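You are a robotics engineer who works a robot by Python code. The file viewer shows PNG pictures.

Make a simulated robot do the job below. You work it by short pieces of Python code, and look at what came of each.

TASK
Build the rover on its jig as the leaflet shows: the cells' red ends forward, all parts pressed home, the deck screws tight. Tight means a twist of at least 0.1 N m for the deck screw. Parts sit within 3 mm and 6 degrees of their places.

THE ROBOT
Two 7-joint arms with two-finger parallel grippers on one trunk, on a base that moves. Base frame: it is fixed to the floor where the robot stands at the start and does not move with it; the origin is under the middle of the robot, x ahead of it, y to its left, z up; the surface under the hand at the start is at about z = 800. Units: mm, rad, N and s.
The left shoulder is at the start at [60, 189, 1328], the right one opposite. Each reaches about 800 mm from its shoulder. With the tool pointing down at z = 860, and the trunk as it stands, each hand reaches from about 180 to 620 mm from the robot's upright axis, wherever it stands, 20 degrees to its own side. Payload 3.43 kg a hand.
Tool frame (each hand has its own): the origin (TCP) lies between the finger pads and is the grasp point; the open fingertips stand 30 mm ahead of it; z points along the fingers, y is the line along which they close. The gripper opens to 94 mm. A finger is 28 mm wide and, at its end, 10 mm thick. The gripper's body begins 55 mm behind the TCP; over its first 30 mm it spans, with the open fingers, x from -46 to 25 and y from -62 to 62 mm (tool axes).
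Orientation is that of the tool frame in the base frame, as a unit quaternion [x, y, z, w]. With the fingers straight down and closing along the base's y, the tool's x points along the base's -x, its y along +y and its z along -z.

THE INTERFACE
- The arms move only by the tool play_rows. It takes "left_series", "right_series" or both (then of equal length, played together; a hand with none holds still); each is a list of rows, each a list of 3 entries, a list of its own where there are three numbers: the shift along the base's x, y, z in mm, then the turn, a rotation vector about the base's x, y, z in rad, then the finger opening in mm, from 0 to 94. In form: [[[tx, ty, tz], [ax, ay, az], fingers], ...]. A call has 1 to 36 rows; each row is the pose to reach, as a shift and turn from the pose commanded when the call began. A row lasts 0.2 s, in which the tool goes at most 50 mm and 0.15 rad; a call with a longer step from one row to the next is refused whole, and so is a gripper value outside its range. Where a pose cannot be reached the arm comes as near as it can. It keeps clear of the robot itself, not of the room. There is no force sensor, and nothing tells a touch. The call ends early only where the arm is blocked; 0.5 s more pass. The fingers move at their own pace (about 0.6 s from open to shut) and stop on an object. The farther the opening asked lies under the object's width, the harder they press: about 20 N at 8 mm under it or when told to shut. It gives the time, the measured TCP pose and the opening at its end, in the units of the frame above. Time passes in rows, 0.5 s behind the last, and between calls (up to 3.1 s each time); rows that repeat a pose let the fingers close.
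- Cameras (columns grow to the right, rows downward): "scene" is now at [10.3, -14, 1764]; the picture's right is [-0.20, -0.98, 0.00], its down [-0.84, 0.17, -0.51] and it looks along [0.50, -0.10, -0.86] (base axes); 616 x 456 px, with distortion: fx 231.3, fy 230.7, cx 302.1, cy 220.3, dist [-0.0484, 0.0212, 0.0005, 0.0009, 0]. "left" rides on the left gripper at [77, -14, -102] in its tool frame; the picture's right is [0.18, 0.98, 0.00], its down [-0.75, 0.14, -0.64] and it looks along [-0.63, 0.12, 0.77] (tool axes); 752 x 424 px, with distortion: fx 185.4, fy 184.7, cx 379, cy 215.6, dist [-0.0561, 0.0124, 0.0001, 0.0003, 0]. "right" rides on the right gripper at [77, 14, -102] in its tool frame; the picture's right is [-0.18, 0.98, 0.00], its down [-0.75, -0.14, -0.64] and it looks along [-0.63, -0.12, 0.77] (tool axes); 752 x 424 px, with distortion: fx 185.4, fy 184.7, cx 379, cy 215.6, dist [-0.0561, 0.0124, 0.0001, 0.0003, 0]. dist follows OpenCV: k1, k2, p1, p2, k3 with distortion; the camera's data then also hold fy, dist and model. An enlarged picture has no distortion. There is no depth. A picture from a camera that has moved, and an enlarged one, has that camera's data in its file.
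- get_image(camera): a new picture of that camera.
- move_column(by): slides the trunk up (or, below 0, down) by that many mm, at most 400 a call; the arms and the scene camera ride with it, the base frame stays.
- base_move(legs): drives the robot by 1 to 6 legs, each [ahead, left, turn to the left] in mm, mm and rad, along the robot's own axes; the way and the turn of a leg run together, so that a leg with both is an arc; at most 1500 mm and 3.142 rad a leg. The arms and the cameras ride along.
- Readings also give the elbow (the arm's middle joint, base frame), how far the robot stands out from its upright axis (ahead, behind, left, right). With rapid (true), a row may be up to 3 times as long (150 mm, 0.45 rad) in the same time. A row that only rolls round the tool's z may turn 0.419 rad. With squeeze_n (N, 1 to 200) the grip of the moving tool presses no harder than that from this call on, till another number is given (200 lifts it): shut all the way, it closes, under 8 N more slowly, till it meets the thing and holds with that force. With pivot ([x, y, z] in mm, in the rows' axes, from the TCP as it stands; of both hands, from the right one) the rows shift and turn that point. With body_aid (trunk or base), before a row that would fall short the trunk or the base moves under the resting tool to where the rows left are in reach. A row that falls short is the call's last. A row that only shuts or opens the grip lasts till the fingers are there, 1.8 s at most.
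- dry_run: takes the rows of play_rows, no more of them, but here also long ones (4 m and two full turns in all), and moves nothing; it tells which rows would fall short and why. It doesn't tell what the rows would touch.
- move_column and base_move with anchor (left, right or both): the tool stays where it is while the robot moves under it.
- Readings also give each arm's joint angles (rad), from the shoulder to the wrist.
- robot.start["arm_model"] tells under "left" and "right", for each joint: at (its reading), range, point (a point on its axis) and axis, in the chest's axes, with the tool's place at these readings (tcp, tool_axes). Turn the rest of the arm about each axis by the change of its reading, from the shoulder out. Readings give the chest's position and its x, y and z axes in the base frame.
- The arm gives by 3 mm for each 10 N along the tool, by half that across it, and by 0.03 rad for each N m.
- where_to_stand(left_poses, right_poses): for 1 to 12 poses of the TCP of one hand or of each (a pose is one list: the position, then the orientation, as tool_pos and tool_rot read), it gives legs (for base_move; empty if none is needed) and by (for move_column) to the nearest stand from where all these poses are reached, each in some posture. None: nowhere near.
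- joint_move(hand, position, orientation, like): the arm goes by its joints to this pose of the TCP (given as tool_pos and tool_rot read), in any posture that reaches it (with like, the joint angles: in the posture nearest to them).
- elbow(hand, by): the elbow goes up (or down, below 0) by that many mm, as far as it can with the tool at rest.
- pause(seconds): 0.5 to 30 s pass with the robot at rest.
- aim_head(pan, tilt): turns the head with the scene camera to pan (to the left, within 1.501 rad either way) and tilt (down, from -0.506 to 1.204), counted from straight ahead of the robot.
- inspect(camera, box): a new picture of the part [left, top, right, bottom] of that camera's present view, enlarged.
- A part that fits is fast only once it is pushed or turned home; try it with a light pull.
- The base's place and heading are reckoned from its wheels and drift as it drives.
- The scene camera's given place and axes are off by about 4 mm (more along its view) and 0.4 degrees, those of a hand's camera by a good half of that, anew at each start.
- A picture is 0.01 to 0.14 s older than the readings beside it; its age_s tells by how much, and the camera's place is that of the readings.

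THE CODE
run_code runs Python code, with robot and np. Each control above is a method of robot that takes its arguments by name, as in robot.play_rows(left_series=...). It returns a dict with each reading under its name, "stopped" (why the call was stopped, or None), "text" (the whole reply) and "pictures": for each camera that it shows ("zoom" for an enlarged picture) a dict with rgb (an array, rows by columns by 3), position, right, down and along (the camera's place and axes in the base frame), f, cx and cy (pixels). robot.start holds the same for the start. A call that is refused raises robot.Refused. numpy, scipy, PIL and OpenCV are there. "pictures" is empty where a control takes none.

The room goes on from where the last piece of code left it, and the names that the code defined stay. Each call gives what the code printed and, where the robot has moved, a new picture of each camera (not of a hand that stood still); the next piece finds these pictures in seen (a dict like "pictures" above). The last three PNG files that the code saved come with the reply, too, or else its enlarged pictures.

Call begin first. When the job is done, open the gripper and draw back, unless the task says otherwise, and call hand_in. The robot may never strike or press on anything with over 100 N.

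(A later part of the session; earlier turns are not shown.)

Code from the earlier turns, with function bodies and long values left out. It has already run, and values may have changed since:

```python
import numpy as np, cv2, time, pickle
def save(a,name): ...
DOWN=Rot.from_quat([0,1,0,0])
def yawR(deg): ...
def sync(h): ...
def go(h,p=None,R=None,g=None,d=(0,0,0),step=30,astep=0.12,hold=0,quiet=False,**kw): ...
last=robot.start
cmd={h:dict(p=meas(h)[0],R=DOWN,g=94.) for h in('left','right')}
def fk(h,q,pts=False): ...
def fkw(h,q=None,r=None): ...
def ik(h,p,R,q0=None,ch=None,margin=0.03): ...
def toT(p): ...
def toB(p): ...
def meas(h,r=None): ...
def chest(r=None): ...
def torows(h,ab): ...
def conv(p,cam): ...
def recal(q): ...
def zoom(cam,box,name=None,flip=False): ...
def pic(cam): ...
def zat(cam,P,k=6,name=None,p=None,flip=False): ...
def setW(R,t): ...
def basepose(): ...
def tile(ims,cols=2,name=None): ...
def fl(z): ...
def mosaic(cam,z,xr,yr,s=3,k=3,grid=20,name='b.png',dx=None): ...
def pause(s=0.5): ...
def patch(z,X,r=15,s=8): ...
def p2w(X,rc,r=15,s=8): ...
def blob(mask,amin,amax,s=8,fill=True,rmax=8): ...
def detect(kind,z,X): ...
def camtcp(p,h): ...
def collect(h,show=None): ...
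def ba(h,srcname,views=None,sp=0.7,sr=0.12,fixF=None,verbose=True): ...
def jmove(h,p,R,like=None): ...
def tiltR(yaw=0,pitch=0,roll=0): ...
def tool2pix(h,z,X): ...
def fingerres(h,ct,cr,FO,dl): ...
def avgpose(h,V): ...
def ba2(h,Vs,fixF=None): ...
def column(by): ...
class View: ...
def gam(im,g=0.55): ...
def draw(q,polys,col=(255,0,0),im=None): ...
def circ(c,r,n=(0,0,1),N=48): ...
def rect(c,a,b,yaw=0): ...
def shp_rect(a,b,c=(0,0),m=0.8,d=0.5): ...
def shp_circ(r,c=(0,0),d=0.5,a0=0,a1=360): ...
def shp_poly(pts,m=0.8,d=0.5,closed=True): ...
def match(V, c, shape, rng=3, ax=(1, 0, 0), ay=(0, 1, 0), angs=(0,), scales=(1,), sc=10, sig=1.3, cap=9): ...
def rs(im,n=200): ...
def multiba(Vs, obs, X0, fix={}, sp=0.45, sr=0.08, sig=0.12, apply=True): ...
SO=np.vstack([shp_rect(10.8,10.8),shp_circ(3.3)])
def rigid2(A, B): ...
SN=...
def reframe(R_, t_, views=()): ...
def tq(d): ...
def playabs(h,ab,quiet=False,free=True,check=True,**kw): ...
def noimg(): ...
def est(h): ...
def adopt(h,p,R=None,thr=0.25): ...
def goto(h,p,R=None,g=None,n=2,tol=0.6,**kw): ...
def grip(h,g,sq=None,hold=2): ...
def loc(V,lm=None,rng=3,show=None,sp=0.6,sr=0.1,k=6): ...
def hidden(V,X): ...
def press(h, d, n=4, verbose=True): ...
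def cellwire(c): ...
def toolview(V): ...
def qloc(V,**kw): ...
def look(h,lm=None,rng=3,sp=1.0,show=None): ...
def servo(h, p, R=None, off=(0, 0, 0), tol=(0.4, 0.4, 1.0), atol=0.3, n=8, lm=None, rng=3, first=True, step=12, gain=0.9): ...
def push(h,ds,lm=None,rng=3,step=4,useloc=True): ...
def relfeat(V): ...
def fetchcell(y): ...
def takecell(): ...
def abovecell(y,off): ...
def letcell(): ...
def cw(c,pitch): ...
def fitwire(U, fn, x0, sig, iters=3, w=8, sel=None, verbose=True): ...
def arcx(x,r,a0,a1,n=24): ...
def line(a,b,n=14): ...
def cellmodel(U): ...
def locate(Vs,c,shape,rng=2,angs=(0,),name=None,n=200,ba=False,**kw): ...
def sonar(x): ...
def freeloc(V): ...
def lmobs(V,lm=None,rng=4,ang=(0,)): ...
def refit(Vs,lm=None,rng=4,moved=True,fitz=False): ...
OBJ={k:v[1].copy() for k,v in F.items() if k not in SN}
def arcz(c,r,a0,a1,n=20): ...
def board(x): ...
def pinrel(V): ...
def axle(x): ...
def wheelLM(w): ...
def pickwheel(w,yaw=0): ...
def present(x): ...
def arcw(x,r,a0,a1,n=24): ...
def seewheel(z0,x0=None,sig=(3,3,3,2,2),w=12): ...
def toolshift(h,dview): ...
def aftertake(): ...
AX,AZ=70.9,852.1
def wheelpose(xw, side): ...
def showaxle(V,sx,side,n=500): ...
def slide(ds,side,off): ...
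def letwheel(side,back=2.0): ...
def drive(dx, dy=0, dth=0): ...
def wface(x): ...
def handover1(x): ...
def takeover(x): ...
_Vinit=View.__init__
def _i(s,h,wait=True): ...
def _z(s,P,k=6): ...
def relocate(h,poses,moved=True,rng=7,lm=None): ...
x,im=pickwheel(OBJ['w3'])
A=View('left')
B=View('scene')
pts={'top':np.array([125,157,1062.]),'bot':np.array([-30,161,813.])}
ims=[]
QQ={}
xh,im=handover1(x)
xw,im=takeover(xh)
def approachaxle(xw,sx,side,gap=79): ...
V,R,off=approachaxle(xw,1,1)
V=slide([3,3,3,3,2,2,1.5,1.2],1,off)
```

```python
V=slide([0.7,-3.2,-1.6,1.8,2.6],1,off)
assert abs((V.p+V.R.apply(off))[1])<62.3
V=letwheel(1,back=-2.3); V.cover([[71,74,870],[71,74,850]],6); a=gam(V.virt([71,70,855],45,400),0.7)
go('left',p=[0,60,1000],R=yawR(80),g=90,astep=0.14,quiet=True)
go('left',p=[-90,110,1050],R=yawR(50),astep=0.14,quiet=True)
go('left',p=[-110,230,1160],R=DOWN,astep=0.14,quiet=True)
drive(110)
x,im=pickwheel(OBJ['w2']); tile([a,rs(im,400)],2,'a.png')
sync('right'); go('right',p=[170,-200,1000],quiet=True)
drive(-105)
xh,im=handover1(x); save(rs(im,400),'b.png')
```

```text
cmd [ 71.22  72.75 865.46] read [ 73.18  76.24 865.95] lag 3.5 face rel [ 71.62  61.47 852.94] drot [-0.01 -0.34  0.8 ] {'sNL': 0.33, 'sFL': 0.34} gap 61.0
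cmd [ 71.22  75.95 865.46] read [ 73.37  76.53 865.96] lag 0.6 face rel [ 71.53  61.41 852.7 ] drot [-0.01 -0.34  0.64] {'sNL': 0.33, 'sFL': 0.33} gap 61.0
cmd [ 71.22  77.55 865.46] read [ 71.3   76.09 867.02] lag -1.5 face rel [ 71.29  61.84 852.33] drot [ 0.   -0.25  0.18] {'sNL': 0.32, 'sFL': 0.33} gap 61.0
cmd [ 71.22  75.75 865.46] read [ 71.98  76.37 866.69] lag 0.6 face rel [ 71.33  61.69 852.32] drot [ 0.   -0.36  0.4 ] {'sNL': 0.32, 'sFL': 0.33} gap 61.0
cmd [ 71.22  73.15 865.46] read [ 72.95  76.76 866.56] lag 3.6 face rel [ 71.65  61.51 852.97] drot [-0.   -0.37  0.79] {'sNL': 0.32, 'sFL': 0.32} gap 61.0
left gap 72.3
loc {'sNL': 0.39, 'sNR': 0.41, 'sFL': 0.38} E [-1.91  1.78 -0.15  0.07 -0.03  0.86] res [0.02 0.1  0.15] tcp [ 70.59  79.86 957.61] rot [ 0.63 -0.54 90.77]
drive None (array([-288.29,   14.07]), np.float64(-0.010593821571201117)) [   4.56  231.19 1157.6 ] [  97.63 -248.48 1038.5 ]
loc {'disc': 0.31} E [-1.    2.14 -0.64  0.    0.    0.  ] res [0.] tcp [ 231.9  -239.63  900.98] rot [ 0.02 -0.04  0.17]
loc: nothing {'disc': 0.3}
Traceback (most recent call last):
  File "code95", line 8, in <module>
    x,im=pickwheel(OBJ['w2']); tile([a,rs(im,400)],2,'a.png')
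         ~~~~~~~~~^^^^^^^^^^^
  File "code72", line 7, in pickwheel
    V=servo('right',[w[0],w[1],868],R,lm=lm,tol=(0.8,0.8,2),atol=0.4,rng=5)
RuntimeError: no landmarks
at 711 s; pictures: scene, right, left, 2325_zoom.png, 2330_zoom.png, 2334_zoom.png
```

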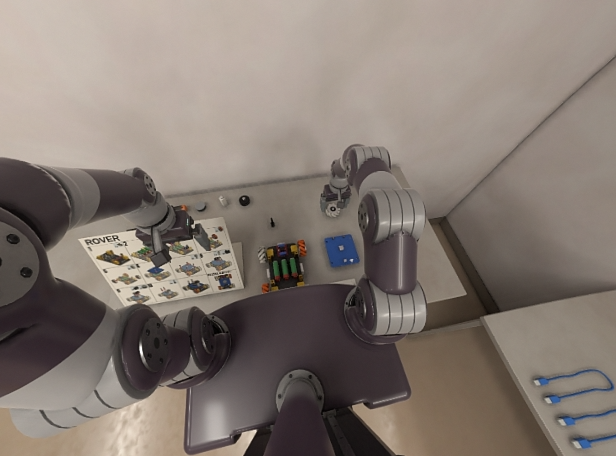

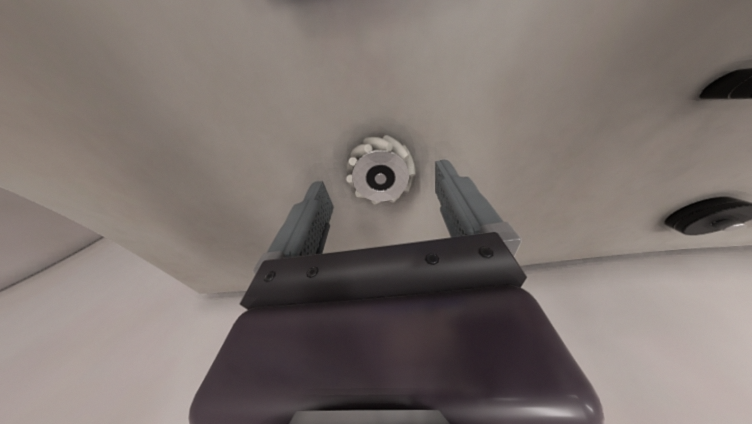

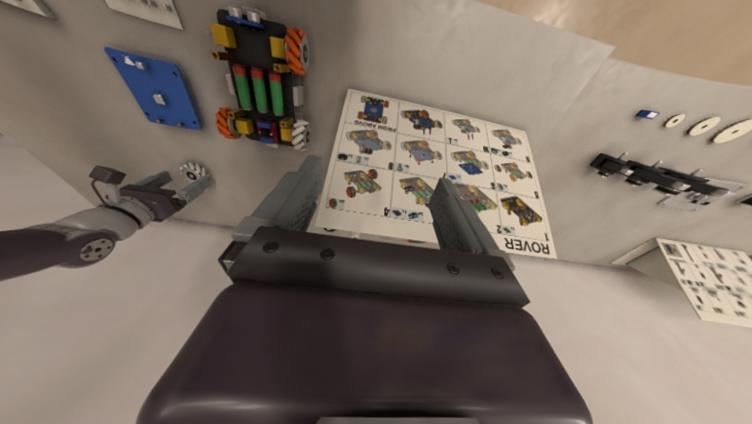

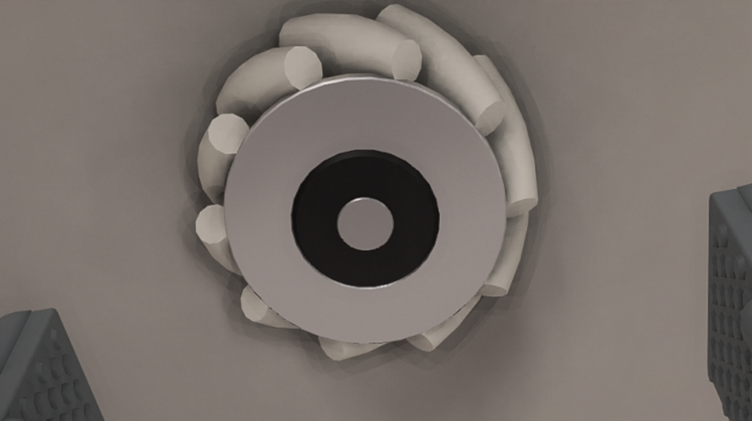

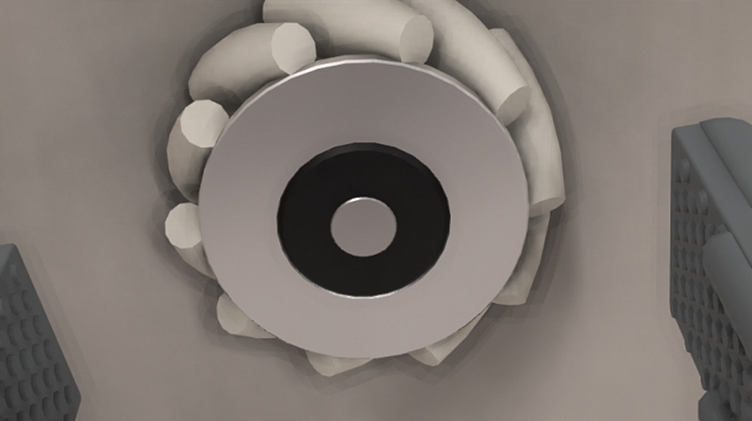

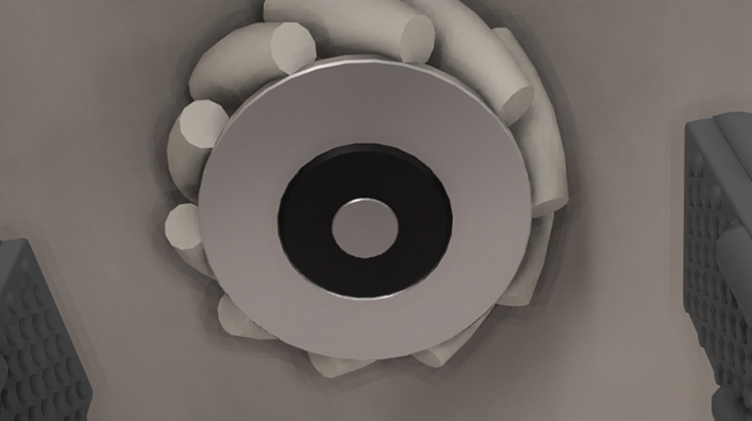

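```python
def _i(s,h,wait=True): _Vinit(s,h,wait); s.stamp=last['clock']; noimg()
View.__init__=_i
def wheelLM(w):
    return {'disc':(np.array([w[0],w[1],825.3]),np.vstack([shp_circ(24.8,d=1.5),shp_circ(12.7,d=1.0)]),0.25)}
sync('right')
x,im=pickwheel(OBJ['w2'])
sync('right'); go('right',p=[170,-200,1000],quiet=True)
drive(-110)
xh,im2=handover1(x); tile([rs(im,400),rs(im2,400)],2,'a.png')
```

```text
loc {'disc': 0.42} E [-0.9   2.21 -0.59  0.    0.   -0.  ] res [0.] tcp [ 233.48 -241.48  898.46] rot [-0.02 -0.06  0.09]
servo 0 err [-0.37  0.15  0.31] rot [-0.09 -0.14  0.08] tcp [ 234.06 -244.03  868.31] loc {'disc': 0.38} gap 87.8
right meas [ 234.16 -246.23  834.1 ] err [ 0.09 -2.19 -0.4 ] roterr(deg) [-0.03  0.15 -0.15] gap 87.8 stopped None t 715.2
right gap 61.2
right meas [ 231.91 -246.63  860.5 ] err [-2.16 -2.59  1.  ] roterr(deg) [-0.01  0.27 -0.15] gap 61.2 stopped None t 717.6
fit [-1.17 -0.2  -6.6   4.7   0.25] n 48 med px 0.61
drive None (array([-398.16,   13.44]), np.float64(-0.009593821571201117)) [-109.65  231.36 1158.4 ] [  61.4  -197.49  999.5 ]
right meas [  -7.21  -51.85 1014.4 ] err [1.62 1.02 0.29] roterr(deg) [-0.07 -0.25 -0.18] gap 61.2 stopped None t 724.6
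[0.042, 0.11, 1.166, 1.412, 1.1, 0.869, -0.969]
left meas [ -10.91   38.1  1077.4 ] err [-0.91  0.43  0.87] roterr(deg) [-0.15 -0.02 -0.1 ] gap 90.1 stopped None t 730.7
[-0.04, 0.283, 0.567, 1.892, 1.265, 0.874, -2.615]
start [-15.5    4.33 -74.  ] 0.054490603506565094
fit [-18.31   3.34 -62.93   0.7    0.21] n 106 med px 0.6
left meas [  -6.86  -29.97 1011.6 ] err [-0.2  -1.24  0.14] roterr(deg) [-0.08 -0.04  0.09] gap 90.1 stopped None t 734.2
start [-15.5    0.62 -17.22] 0.26504582166671753
fit [-15.86   0.26 -15.17   0.79   0.25] n 98 med px 0.43
at 735 s; pictures: scene, right, left, n.png, a.png
```

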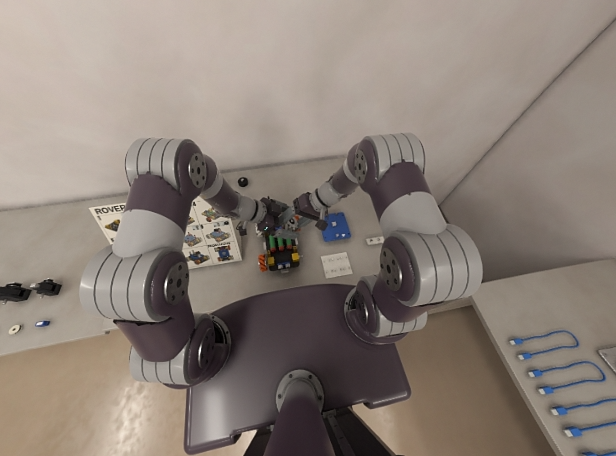

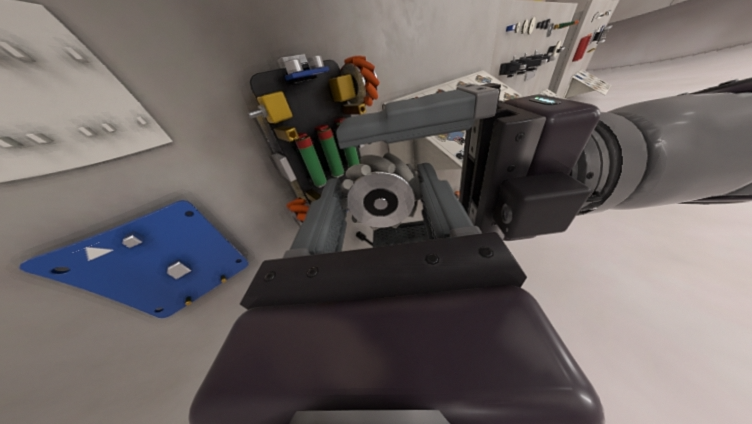

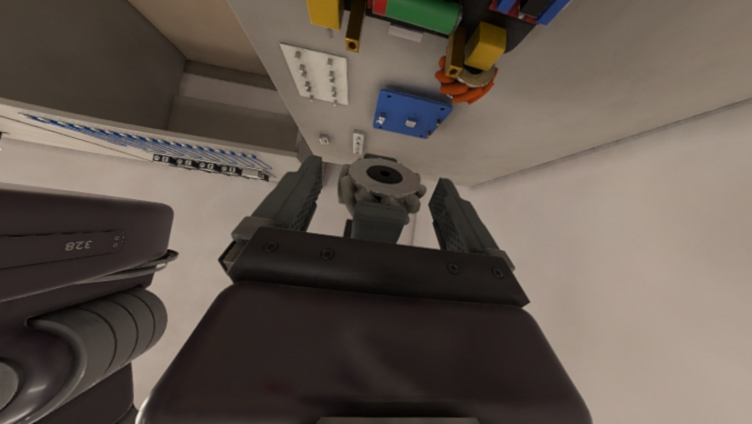

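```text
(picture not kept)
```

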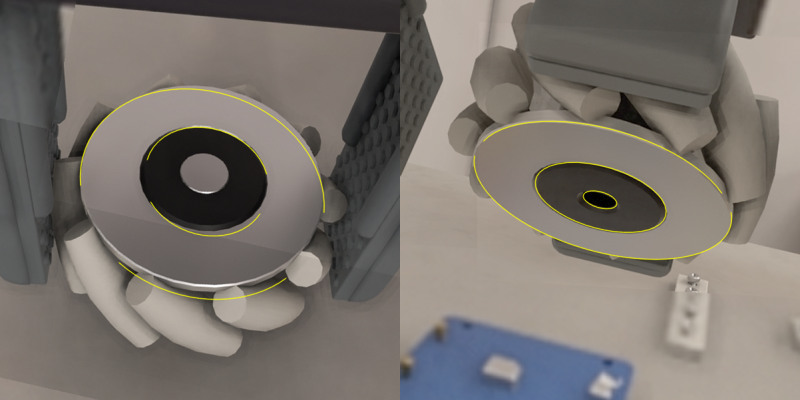

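```python
xw,im=takeover(xh)
go('right',p=[0,-330,1040],quiet=True)
Vs=relocate('left',[([0,-60,960],-90),([40,-20,960],-45),([-30,-60,955],-90)],rng=10)
V,R,off=approachaxle(xw,-1,-1,gap=81); a=showaxle(V,-1,-1,400)
f=V.p+V.R.apply(off); assert abs(f[0]+AX)<0.8 and abs(f[2]-AZ)<0.8
V=slide([3,3,3,3,2,2,1.5,1.2],-1,off); tile([rs(im,400),a,showaxle(V,-1,-1,400)],3,'a.png')
```

```text
left gap 60.5
right gap 70.0
right meas [  -8.27  -95.44 1058.5 ] err [ 0.56 -1.64  0.51] roterr(deg) [ 0.09 -0.16 -0.14] gap 70.0 stopped None t 739.2
right gap 87.9
fit [-15.06  -0.13 -14.84   0.88   0.05] n 105 med px 0.67
fit [-15.11  -0.1  -14.72   0.87  -0.04] n 101 med px 0.5
refit yaw -0.88 t [-0.1   0.79 -0.  ] res [0.02 0.04 0.04 0.02 0.02 0.07 0.04 0.06] [['sNR', 'sFL', 'sFR'], ['sNR', 'sFL'], ['sNR', 'sFL', 'sFR']]
loc {'sNR': 0.41, 'sFR': 0.37} E [ 0.29 -0.49 -0.56 -0.01  0.   -0.07] res [0.05 0.05] tcp [-70.02 -96.48 898.61] rot [ -0.38  -0.86 -89.79]
servo 1 err [ 0.1   0.65 -0.12] rot [-0.03 -0.    0.15] tcp [-70.65 -95.23 866.93] loc {'sNR': 0.44, 'sFR': 0.37} gap 60.5
servo 4 err [0.13 0.04 0.38] rot [-0.12  0.02  0.15] tcp [-70.61 -91.81 867.45] loc {'sNR': 0.47, 'sFR': 0.35} gap 60.5
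loc {'sNR': 0.47, 'sFR': 0.35} E [ 0.33 -0.35 -0.02  0.   -0.01 -0.05] res [0.04 0.04] tcp [-70.61 -91.81 867.45] rot [ -0.79  -0.76 -89.81]
cmd [-70.61 -88.81 867.45] read [-71.16 -88.12 868.65] lag -0.7 face rel [-70.57 -73.83 852.88] drot [-0.01  0.05 -0.08] {'sNR': 0.45, 'sFR': 0.34} gap 60.5
cmd [-70.61 -85.81 867.45] read [-70.96 -86.29 867.72] lag 0.5 face rel [-70.41 -73.46 852.46] drot [0.   0.21 0.28] {'sNR': 0.45, 'sFR': 0.34} gap 60.5
cmd [-70.61 -82.81 867.45] read [-70.67 -85.99 868.57] lag 3.2 face rel [-70.57 -73.41 852.75] drot [-0.    0.27  0.38] {'sNR': 0.42, 'sFR': 0.33} gap 60.5
cmd [-70.61 -79.81 867.45] read [-72.09 -85.34 869.39] lag 5.5 face rel [-70.98 -72.91 853.15] drot [-0.01  0.4   0.45] {'sNR': 0.4, 'sFR': 0.32} gap 60.5
cmd [-70.61 -77.81 867.45] read [-70.84 -78.5  867.49] lag 0.7 face rel [-70.48 -64.11 851.72] drot [-0.01  0.18  0.16] {'sNR': 0.39, 'sFR': 0.33} gap 60.5
cmd [-70.61 -75.81 867.45] read [-71.44 -76.03 867.3 ] lag 0.2 face rel [-70.59 -63.   851.78] drot [0.   0.3  0.28] {'sNR': 0.41, 'sFR': 0.33} gap 60.5
cmd [-70.61 -74.31 867.45] read [-71.41 -75.11 867.98] lag 0.8 face rel [-70.95 -62.   852.4 ] drot [0.   0.35 0.39] {'sNR': 0.41, 'sFR': 0.34} gap 60.5
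cmd [-70.61 -73.11 867.45] read [-71.92 -75.64 867.68] lag 2.5 face rel [-71.11 -61.89 852.26] drot [0.   0.3  0.35] {'sNR': 0.4, 'sFR': 0.32} gap 60.5
at 773 s; pictures: scene, right, left, n.png, a.png
```

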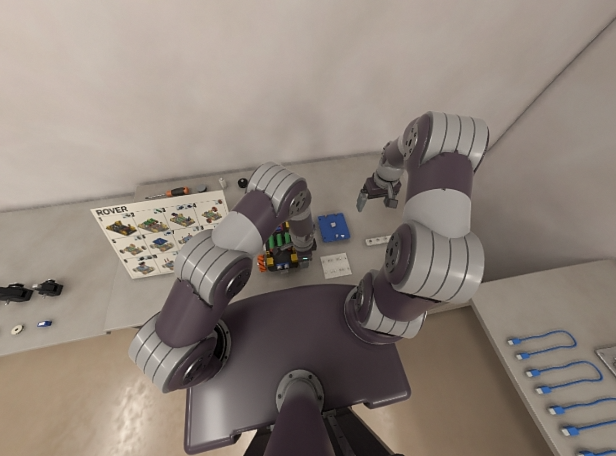

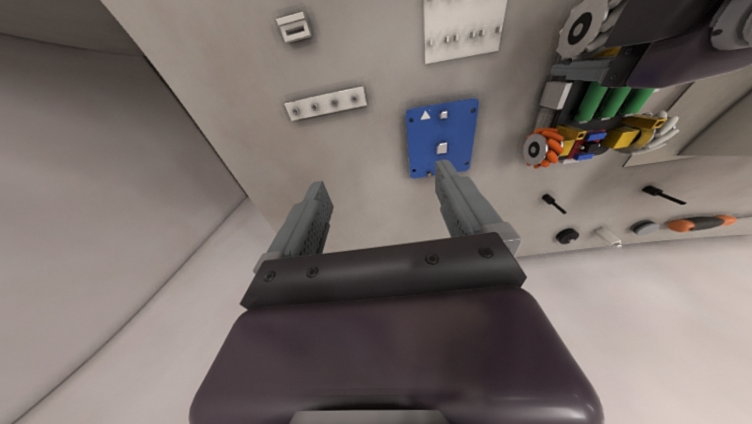

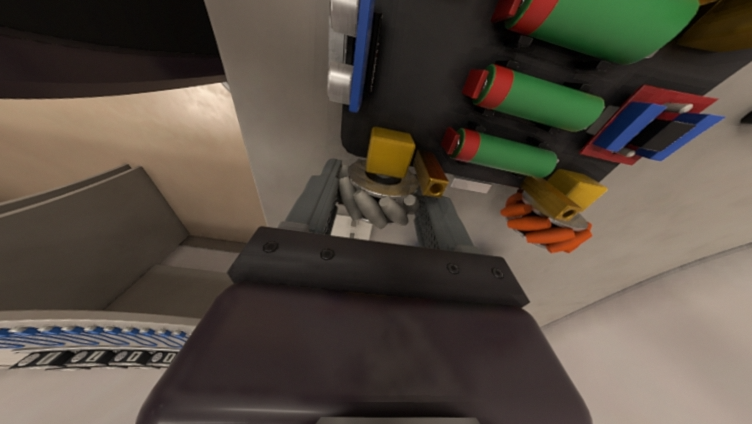

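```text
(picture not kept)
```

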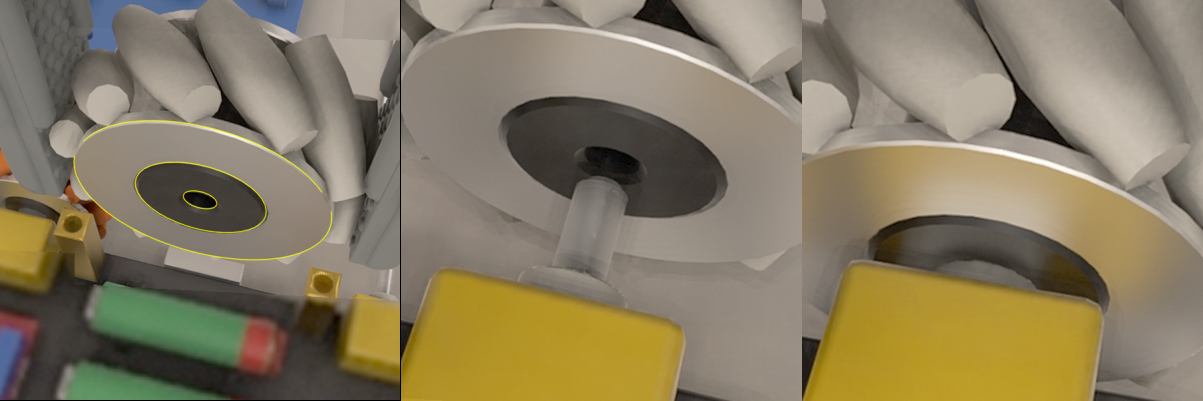

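```python
V=slide([0.8,-3.2,-1.5,1.7,2.6],-1,off)
assert abs((V.p+V.R.apply(off))[1])<62.5
V=letwheel(-1,back=-2.3)
go('left',p=[-30,0,990],R=yawR(-60),g=94,astep=0.14,quiet=True)
go('left',p=[-110,230,1100],R=DOWN,astep=0.14,quiet=True)
sync('right')
go('right',p=[0,-200,1000],quiet=True)
Vs=[]
for p_,yaw in [([10,-88,950],0),([140,-88,950],0),([140,60,950],0),([10,60,950],0)]:
    go('right',p=p_,R=yawR(yaw),quiet=True); V=View('right'); lmobs(V,None,7); s=np.sign(p_[1]); sx=1 if p_[0]>100 else -1
    V.cover([[sx*71+dx,s*70,852] for dx in (-20,20)],6); Vs.append(V)
refit(Vs,rng=7); adopt('right',Vs[-1].p,Vs[-1].R)
tile([gam(V.plane([sx*71,s*72,852],[0,-1,0],[1,0,0],22,36,8,5),0.7) for V,(sx,s) in zip(Vs,[(-1,-1),(1,-1),(1,1),(-1,1)])],4,'a.png')
```

```text
cmd [-70.61 -72.31 867.45] read [-71.89 -75.56 867.78] lag 3.3 face rel [-71.11 -61.92 852.27] drot [0.   0.31 0.33] {'sNR': 0.4, 'sFR': 0.33} gap 60.5
cmd [-70.61 -75.51 867.45] read [-71.55 -76.14 868.09] lag 0.6 face rel [-71.04 -62.31 851.98] drot [-0.01  0.2   0.11] {'sNR': 0.41, 'sFR': 0.32} gap 60.5
cmd [-70.61 -77.01 867.45] read [-70.95 -76.41 867.96] lag -0.6 face rel [-70.74 -62.66 851.53] drot [-0.01  0.1  -0.06] {'sNR': 0.41, 'sFR': 0.32} gap 60.5
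cmd [-70.61 -75.31 867.45] read [-70.59 -76.24 868.01] lag 0.9 face rel [-70.93 -62.5  851.85] drot [-0.01  0.09 -0.02] {'sNR': 0.41, 'sFR': 0.31} gap 60.5
cmd [-70.61 -72.71 867.45] read [-71.   -75.23 868.43] lag 2.5 face rel [-70.92 -62.47 851.85] drot [-0.01  0.23  0.09] {'sNR': 0.39, 'sFR': 0.33} gap 60.5
left gap 71.6
loc {'sNR': 0.43, 'sFL': 0.41, 'sFR': 0.4} E [-0.14 -1.13 -0.44 -0.06  0.02  0.06] res [0.04 0.07 0.03] tcp [-71.48 -78.2  955.8 ] rot [ -0.86  -0.73 -89.51]
refit yaw -0.08 t [ 0.02  1.2  -0.  ] res [0.16 0.08 0.11 0.04 0.01 0.04 0.04 0.13 0.08 0.08] [['sNL', 'sNR', 'sFL', 'sFR'], ['sFR'], ['sFL', 'sFR'], ['sNL', 'sNR', 'sFL']]
at 797 s; pictures: scene, right, left, n.png, a.png
```

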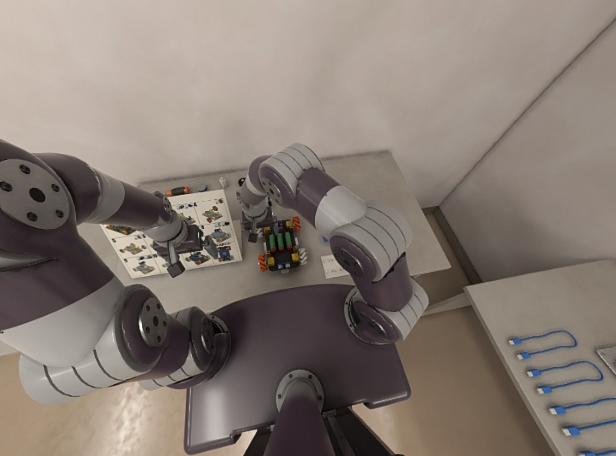

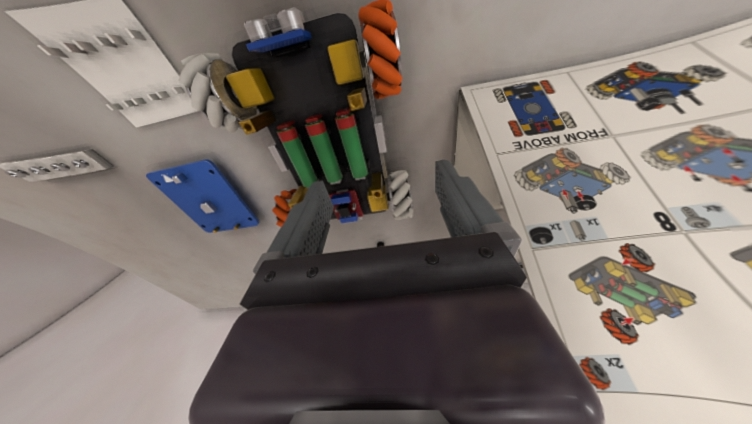

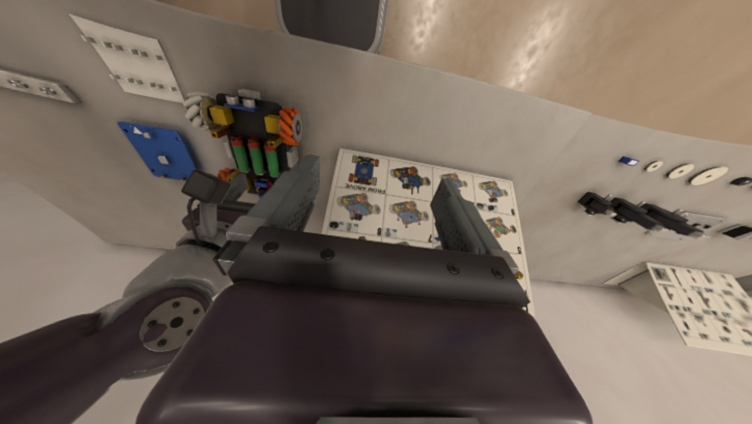

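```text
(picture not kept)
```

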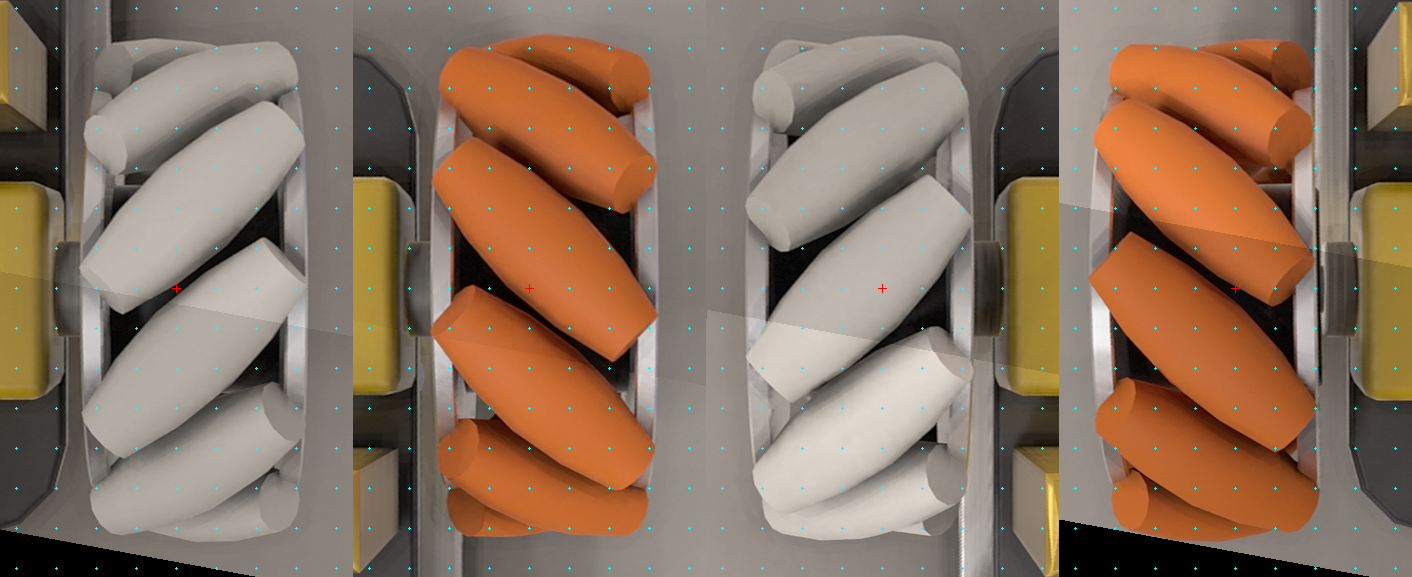

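```python
ims=[]
for sx,s in [(-1,1),(1,1),(1,-1),(-1,-1)]:
    go('right',p=[sx*71+66,s*60.5-14,930],quiet=True); V=look('right',rng=4); adopt('right',V.p)
    go('right',p=[sx*71+66,s*60.5-14,930],quiet=True); V=look('right',rng=4)
    V.cover([[sx*71,s*61,852]],6); print(V.o); ims.append(gam(V.plane([sx*71,s*61,852],[0,-s,0],[1,0,0],8,15,22,1),0.5))
tile(ims,4,'a.png')
```

```text
[ -83.97   59.39 1032.17]
[  59.72   59.86 1030.9 ]
[  58.04  -59.67 1031.4 ]
[ -84.15  -60.65 1031.8 ]
at 809 s; pictures: scene, right, n.png, a.png
```

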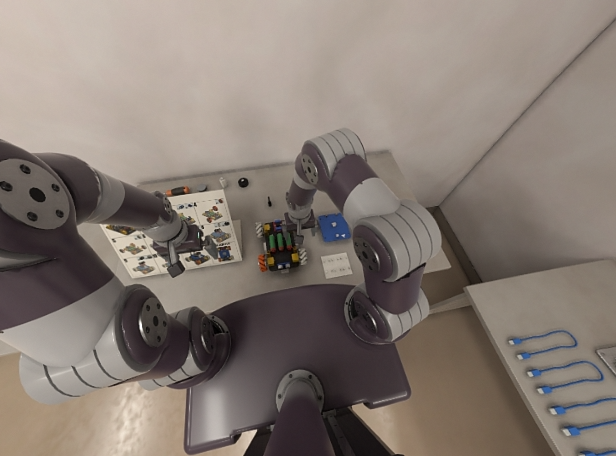

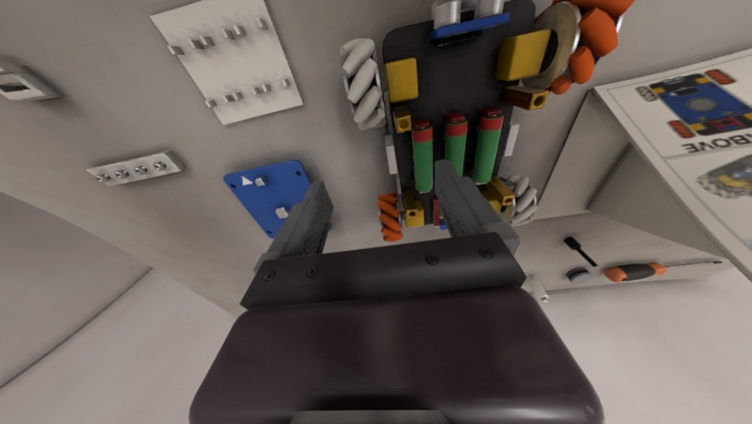

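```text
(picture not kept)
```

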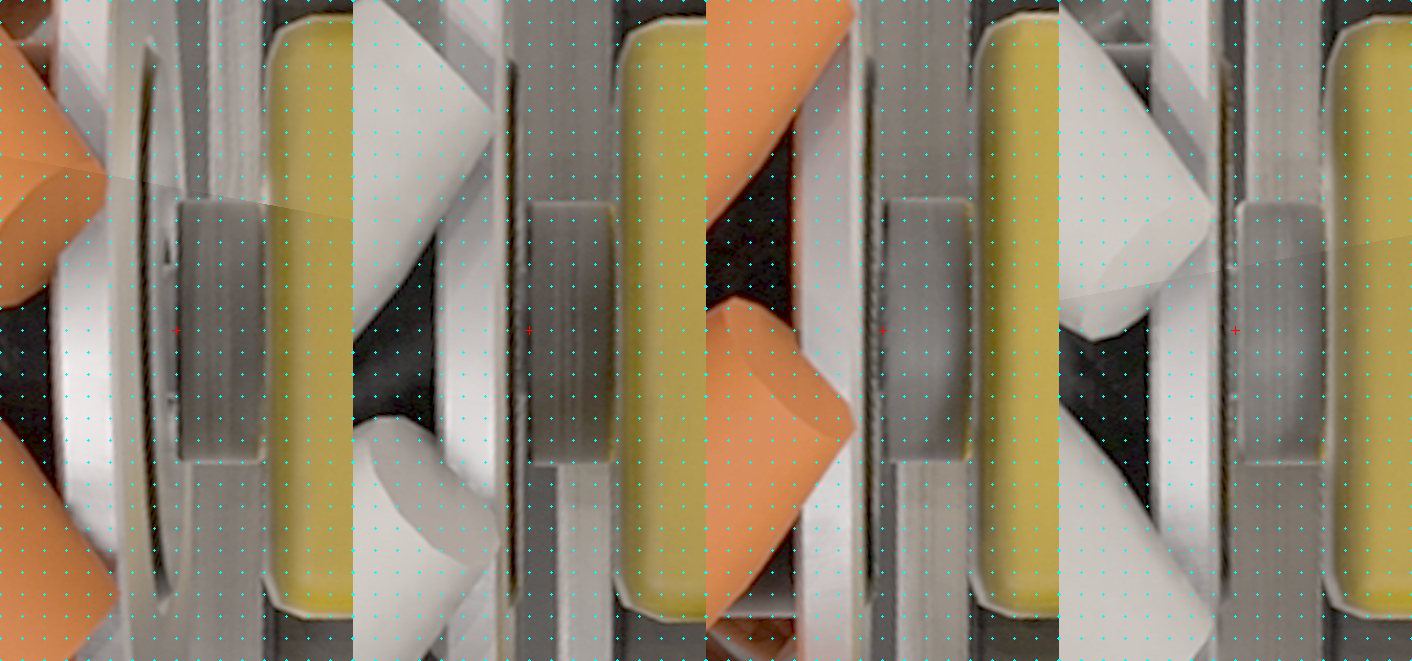

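```python
go('right',p=[0,-250,1000],quiet=True); go('right',p=[0,-330,1040],quiet=True)
sync('left')
go('left',p=[-80,120,1020],R=yawR(45),astep=0.14,quiet=True,g=78)
go('left',p=[-71,79,960],R=yawR(90),astep=0.14,quiet=True)
V=look('left',rng=6); adopt('left',V.p,V.R)
V=servo('left',[-70.9,78.2,915],yawR(90),tol=(0.7,0.7,2))
V=servo('left',[-70.9,78.2,867],yawR(90),tol=(0.6,0.8,0.7),step=8)
g=grip('left',0); assert 57<g<64
off0=np.array([15.8,0,15])
V=slide([-3,-3,-3,-3,-3,-3],1,off0)
xw,im,U=seewheel(14,x0=[-15.8,0,-15,3,0],w=14,sig=(3,3,3,4,2)); xw,im,U=seewheel(14,x0=xw,w=4,sig=(3,3,3,4,2)); save(rs(im,500),'a.png')
```

```text
servo 1 err [-0.45 -0.18 -0.77] rot [-0.02  0.01 -0.02] tcp [-71.35  78.02 914.23] loc {'sNL': 0.46, 'sFL': 0.41} gap 78.1
servo 1 err [0.24 0.39 0.47] rot [ 0.1   0.02 -0.05] tcp [-70.66  78.59 867.47] loc {'sNL': 0.46, 'sFL': 0.42} gap 78.1
left gap 60.4
cmd [-70.66  81.59 867.47] read [-70.2   79.95 867.74] lag -1.6 face rel [-71.29  63.18 852.34] drot [ 0.01 -0.13  0.2 ] {'sNL': 0.44, 'sFL': 0.44} gap 60.4
cmd [-70.66  84.59 867.47] read [-69.56  84.93 868.12] lag 0.3 face rel [-70.84  67.85 852.4 ] drot [ 0.01 -0.23  0.97] {'sNL': 0.41, 'sFL': 0.42} gap 60.4
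cmd [-70.66  87.59 867.47] read [-69.33  87.24 867.36] lag -0.4 face rel [-70.76  70.08 852.32] drot [ 0.01 -0.25  0.83] {'sNL': 0.44, 'sFL': 0.43} gap 60.4
cmd [-70.66  90.59 867.47] read [-69.99  90.57 868.  ] lag -0.0 face rel [-70.84  73.28 852.61] drot [ 0.01 -0.21  1.11] {'sNL': 0.45, 'sFL': 0.4} gap 60.4
cmd [-70.66  93.59 867.47] read [-68.74  93.28 868.84] lag -0.3 face rel [-70.77  76.61 853.44] drot [ 0.01 -0.19  1.1 ] {'sNL': 0.45, 'sFL': 0.41} gap 60.4
cmd [-70.66  96.59 867.47] read [-70.11  96.16 867.77] lag -0.4 face rel [-71.34  79.29 852.49] drot [ 0.01 -0.18  1.1 ] {'sNL': 0.43, 'sFL': 0.43} gap 60.4
fit [-17.21  -0.43 -14.     4.04   0.6 ] n 72 med px 0.71
fit [-17.26  -0.51 -13.85   4.04   0.69] n 63 med px 0.57
at 832 s; pictures: scene, right, left, n.png, a.png
```

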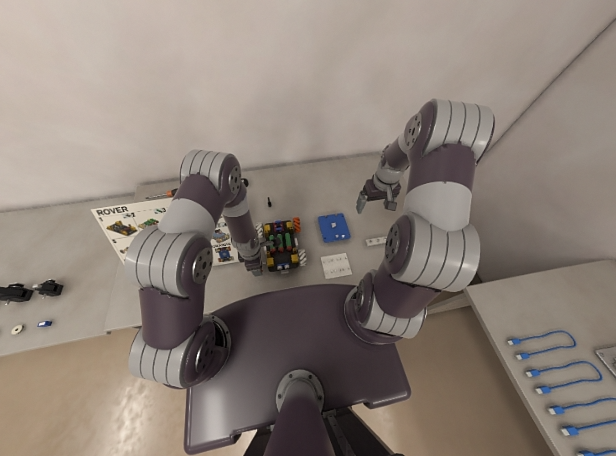

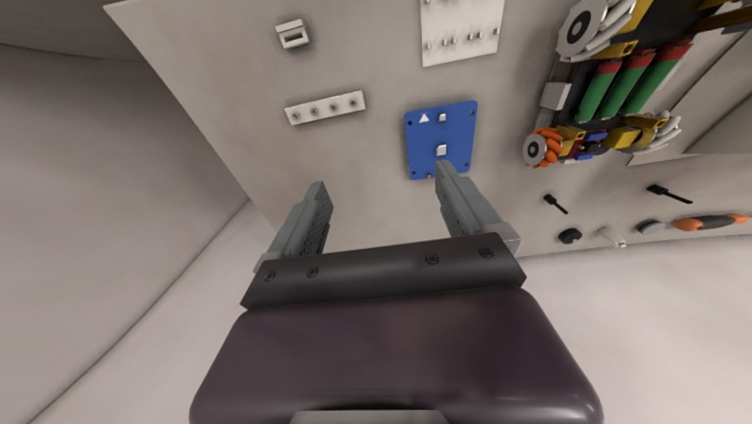

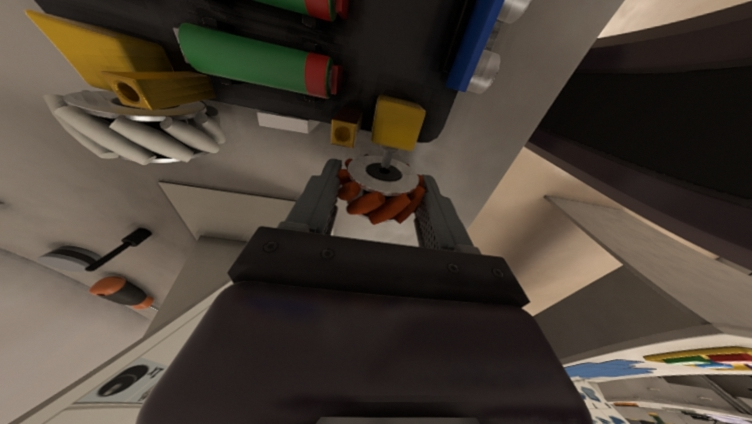

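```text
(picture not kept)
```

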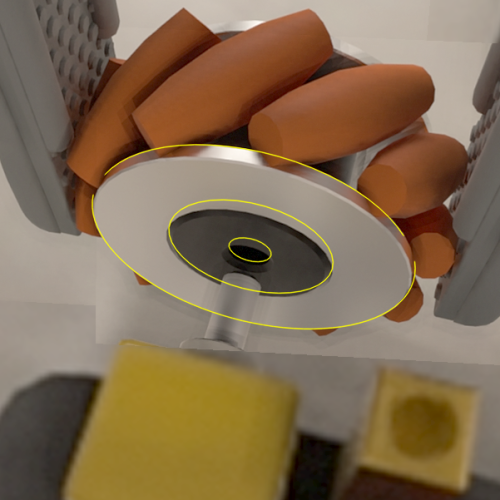

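```python
go('left',d=[0,6,0],quiet=True,free=False); go('left',d=[0,0,50],quiet=True,free=False,step=12)
for p0 in (0,3):
    xw,im,U=seewheel(14,x0=[-18.3,-0.3,-15,p0,0],w=10,sig=(3,3,3,4,2)); xw,im,U=seewheel(14,x0=xw,w=4,sig=(3,3,3,4,2))
    if p0==0: im0=im; xw0=xw
tile([rs(im0,500),rs(im,500)],2,'a.png')
```

```text
fit [-17.16  -0.32 -15.86   2.17   0.6 ] n 104 med px 0.49
fit [-17.13  -0.31 -15.91   2.19   0.58] n 101 med px 0.42
fit [-17.16  -0.32 -15.87   2.18   0.6 ] n 104 med px 0.46
fit [-17.14  -0.31 -15.9    2.19   0.57] n 102 med px 0.39
at 836 s; pictures: scene, left, n.png, a.png
```

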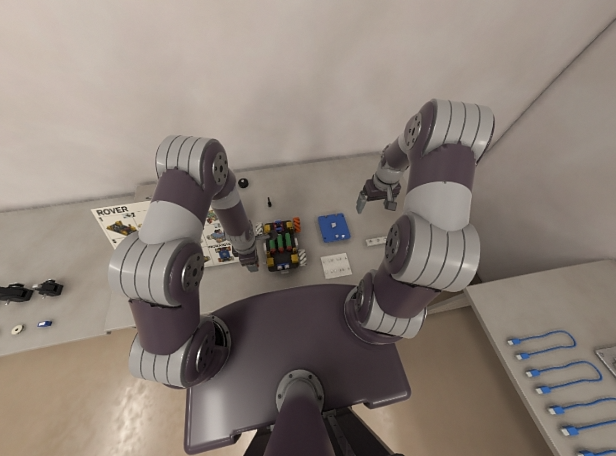

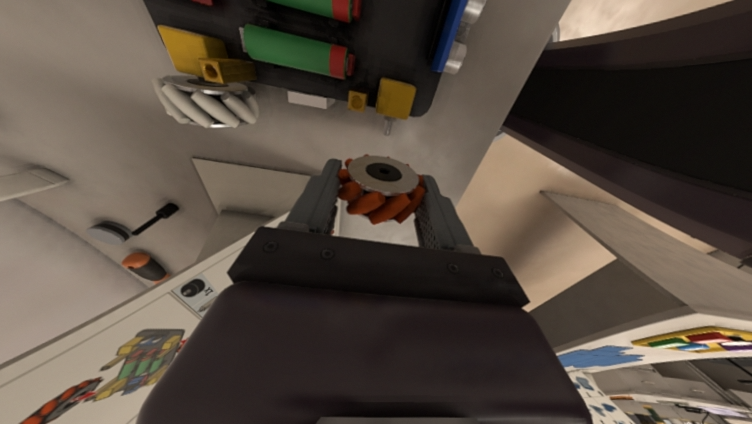

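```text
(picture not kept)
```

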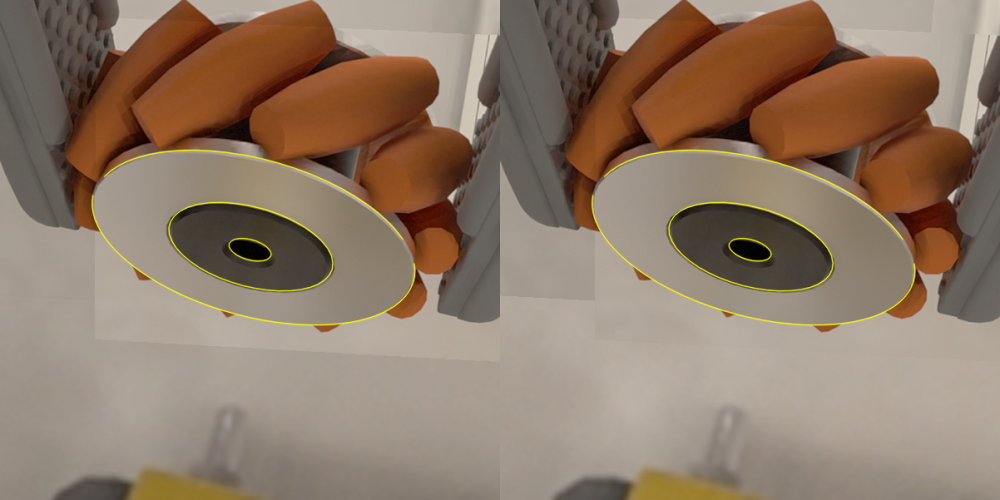

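```python
xw[3]-=0.4
sync('left'); go('left',d=[0,0,40],quiet=True)
Vs=relocate('left',[([-30,70,960],90),([10,60,950],90),([-20,75,945],80)],rng=8)
V,R,off=approachaxle(xw,-1,1,gap=81); a=showaxle(V,-1,1,400)
f=V.p+V.R.apply(off); assert abs(f[0]+AX)<0.8 and abs(f[2]-AZ)<0.8
V=slide([2.5,2.5],1,off); assert (V.p+V.R.apply(off))[1]<73.2
V=slide([2,2,1.5,1.5,1.5,1.5,1.5,1.2],1,off); tile([a,showaxle(V,-1,1,400)],2,'a.png')
```

```text
refit yaw -1.27 t [ 0.5  -0.35  0.  ] res [0.06 0.06 0.02 0.04 0.04 0.04 0.04] [['sNL', 'sFL'], ['sNL', 'sNR', 'sFL'], ['sNL', 'sFL']]
loc {'sNL': 0.39, 'sFL': 0.4} E [ 0.6  -0.22 -0.62  0.    0.02 -0.02] res [0.03 0.03] tcp [-71.42  96.44 900.44] rot [ 1.27 -1.41 89.52]
servo 2 err [ 0.25 -0.35 -0.08] rot [ 0.01 -0.08  0.1 ] tcp [-70.85  97.29 868.45] loc {'sNL': 0.43, 'sFL': 0.41} gap 60.6
servo 0 err [-0.34  0.08 -0.05] rot [-0.08 -0.11  0.15] tcp [-71.46  93.74 868.45] loc {'sNL': 0.4, 'sFL': 0.4} gap 60.6
loc {'sNL': 0.4, 'sFL': 0.4} E [ 0.39  0.07 -0.5   0.    0.01  0.01] res [0.01 0.01] tcp [-71.46  93.74 868.45] rot [ 1.26 -1.42 89.57]
cmd [-71.46  91.24 868.45] read [-71.06  91.88 868.92] lag 0.6 face rel [-70.35  74.96 852.39] drot [ 0.   -0.03  0.1 ] {'sNL': 0.43, 'sFL': 0.4} gap 60.6
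cmd [-71.46  88.74 868.45] read [-70.58  89.84 869.37] lag 1.1 face rel [-70.42  73.21 852.52] drot [ 0.01  0.08 -0.13] {'sNL': 0.43, 'sFL': 0.41} gap 60.6
Traceback (most recent call last):
  File "code102", line 6, in <module>
    V=slide([2.5,2.5],1,off); assert (V.p+V.R.apply(off))[1]<73.2
                                     ^^^^^^^^^^^^^^^^^^^^^^^^^^^^
AssertionError
at 853 s; pictures: scene, left, n.png
```

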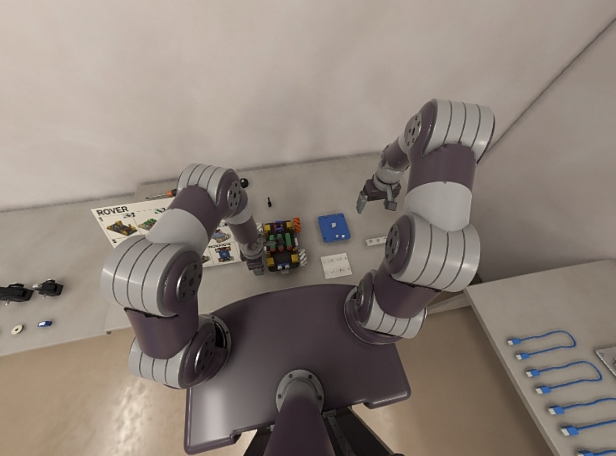

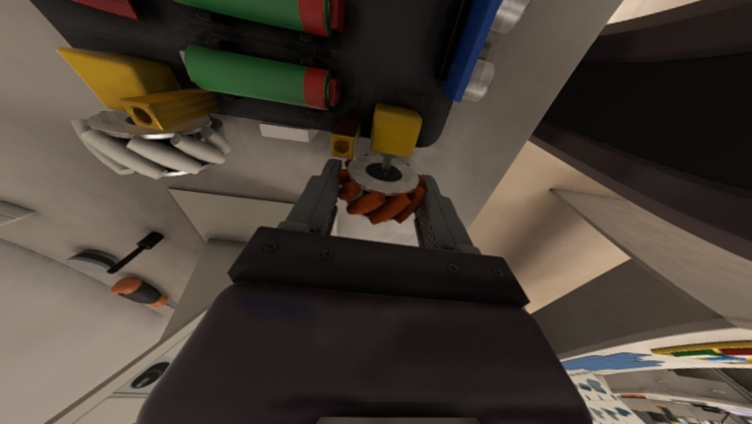

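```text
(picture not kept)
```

```python
go('left',d=[-0.4,0,-0.5],quiet=True,free=False,check=False)
V=slide([1.5,1.5],1,off); assert (V.p+V.R.apply(off))[1]<72
V=slide([2,1.5,1.5,1.5,1.5,1.5,1.2],1,off); save(showaxle(V,-1,1,400),'a.png')
```

```text
cmd [-71.86  87.24 867.95] read [-71.05  89.56 869.03] lag 2.3 face rel [-70.52  72.88 852.81] drot [-0.    0.13 -0.41] {'sNL': 0.44, 'sFL': 0.41} gap 60.6
cmd [-71.86  85.74 867.95] read [-72.27  88.34 868.92] lag 2.6 face rel [-70.61  72.64 852.77] drot [-0.01  0.23 -0.93] {'sNL': 0.43, 'sFL': 0.4} gap 60.6
Traceback (most recent call last):
  File "code103", line 2, in <module>
    V=slide([1.5,1.5],1,off); assert (V.p+V.R.apply(off))[1]<72
                                     ^^^^^^^^^^^^^^^^^^^^^^^^^^
AssertionError
at 855 s; pictures: scene, n.png
```

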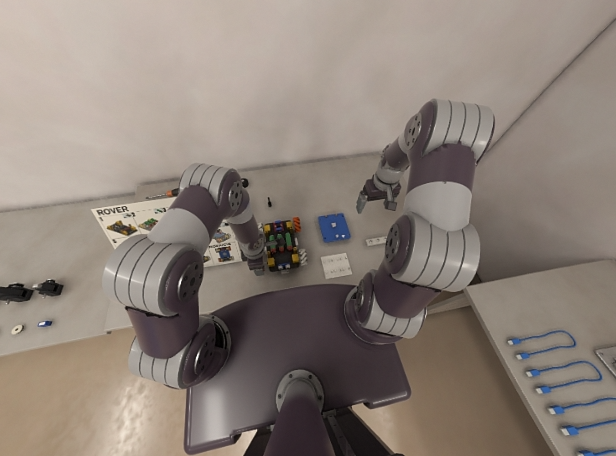

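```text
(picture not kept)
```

```python
go('left',d=[0,5.5,0],quiet=True,free=False,check=False)
V=look('left'); adopt('left',V.p,V.R,thr=5)
V=servo('left',[-70.8,75.3,851.7],cmd['left']['R'],off=off,tol=(0.35,0.8,0.35),atol=1.5,step=4)
V=slide([1.5,1.5,1.5],1,off); assert (V.p+V.R.apply(off))[1]<72.2
V=slide([2,1.5,1.5,1.5,1.5,1.5,1.2],1,off); save(showaxle(V,-1,1,400),'a.png')
```

```text
servo 7 err [-0.28  0.29 -0.07] rot [ 0.06  0.13 -0.51] tcp [-71.12  92.23 868.04] loc {'sNL': 0.42, 'sFL': 0.4} gap 60.6
cmd [-71.12  90.73 868.04] read [-71.4   90.12 869.09] lag -0.6 face rel [-70.56  74.14 852.37] drot [ 0.    0.21 -0.58] {'sNL': 0.4, 'sFL': 0.41} gap 60.6
cmd [-71.12  89.23 868.04] read [-71.56  89.03 869.16] lag -0.2 face rel [-70.5   73.19 852.82] drot [-0.01  0.2  -0.64] {'sNL': 0.43, 'sFL': 0.4} gap 60.6
cmd [-71.12  87.73 868.04] read [-71.96  88.27 868.48] lag 0.5 face rel [-70.76  72.55 852.41] drot [-0.01  0.2  -0.66] {'sNL': 0.42, 'sFL': 0.4} gap 60.6
Traceback (most recent call last):
  File "code104", line 4, in <module>
    V=slide([1.5,1.5,1.5],1,off); assert (V.p+V.R.apply(off))[1]<72.2
                                         ^^^^^^^^^^^^^^^^^^^^^^^^^^^^
AssertionError
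at 867 s; pictures: scene, n.png
```

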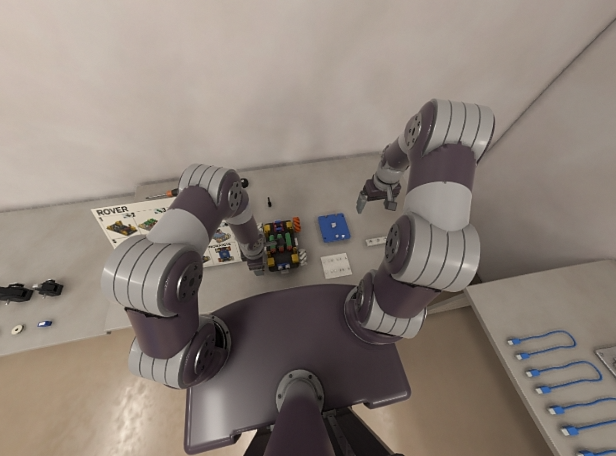

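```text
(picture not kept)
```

```python
go('left',d=[0,0,-1.2],quiet=True,free=False,check=False)
V=slide([0.8,1.2],1,off); save(showaxle(V,-1,1,500),'a.png')
```

```text
cmd [-71.12  86.93 866.84] read [-71.87  88.24 868.12] lag 1.3 face rel [-70.72  72.56 852.05] drot [-0.01  0.2  -0.66] {'sNL': 0.42, 'sFL': 0.41} gap 60.6
cmd [-71.12  85.73 866.84] read [-71.96  88.18 868.04] lag 2.4 face rel [-70.76  72.49 852.01] drot [-0.01  0.2  -0.68] {'sNL': 0.4, 'sFL': 0.42} gap 60.6
at 869 s; pictures: scene, n.png, a.png
```

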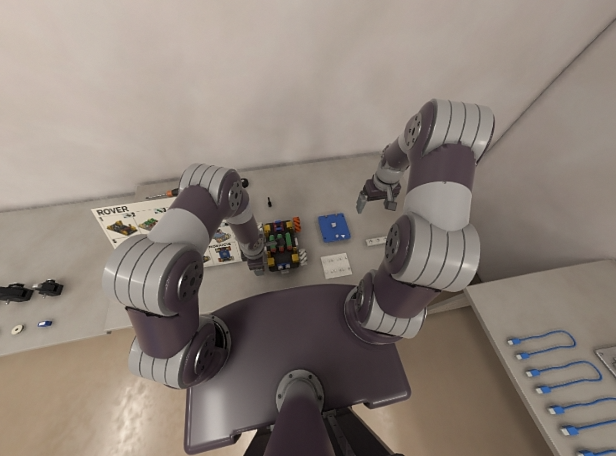

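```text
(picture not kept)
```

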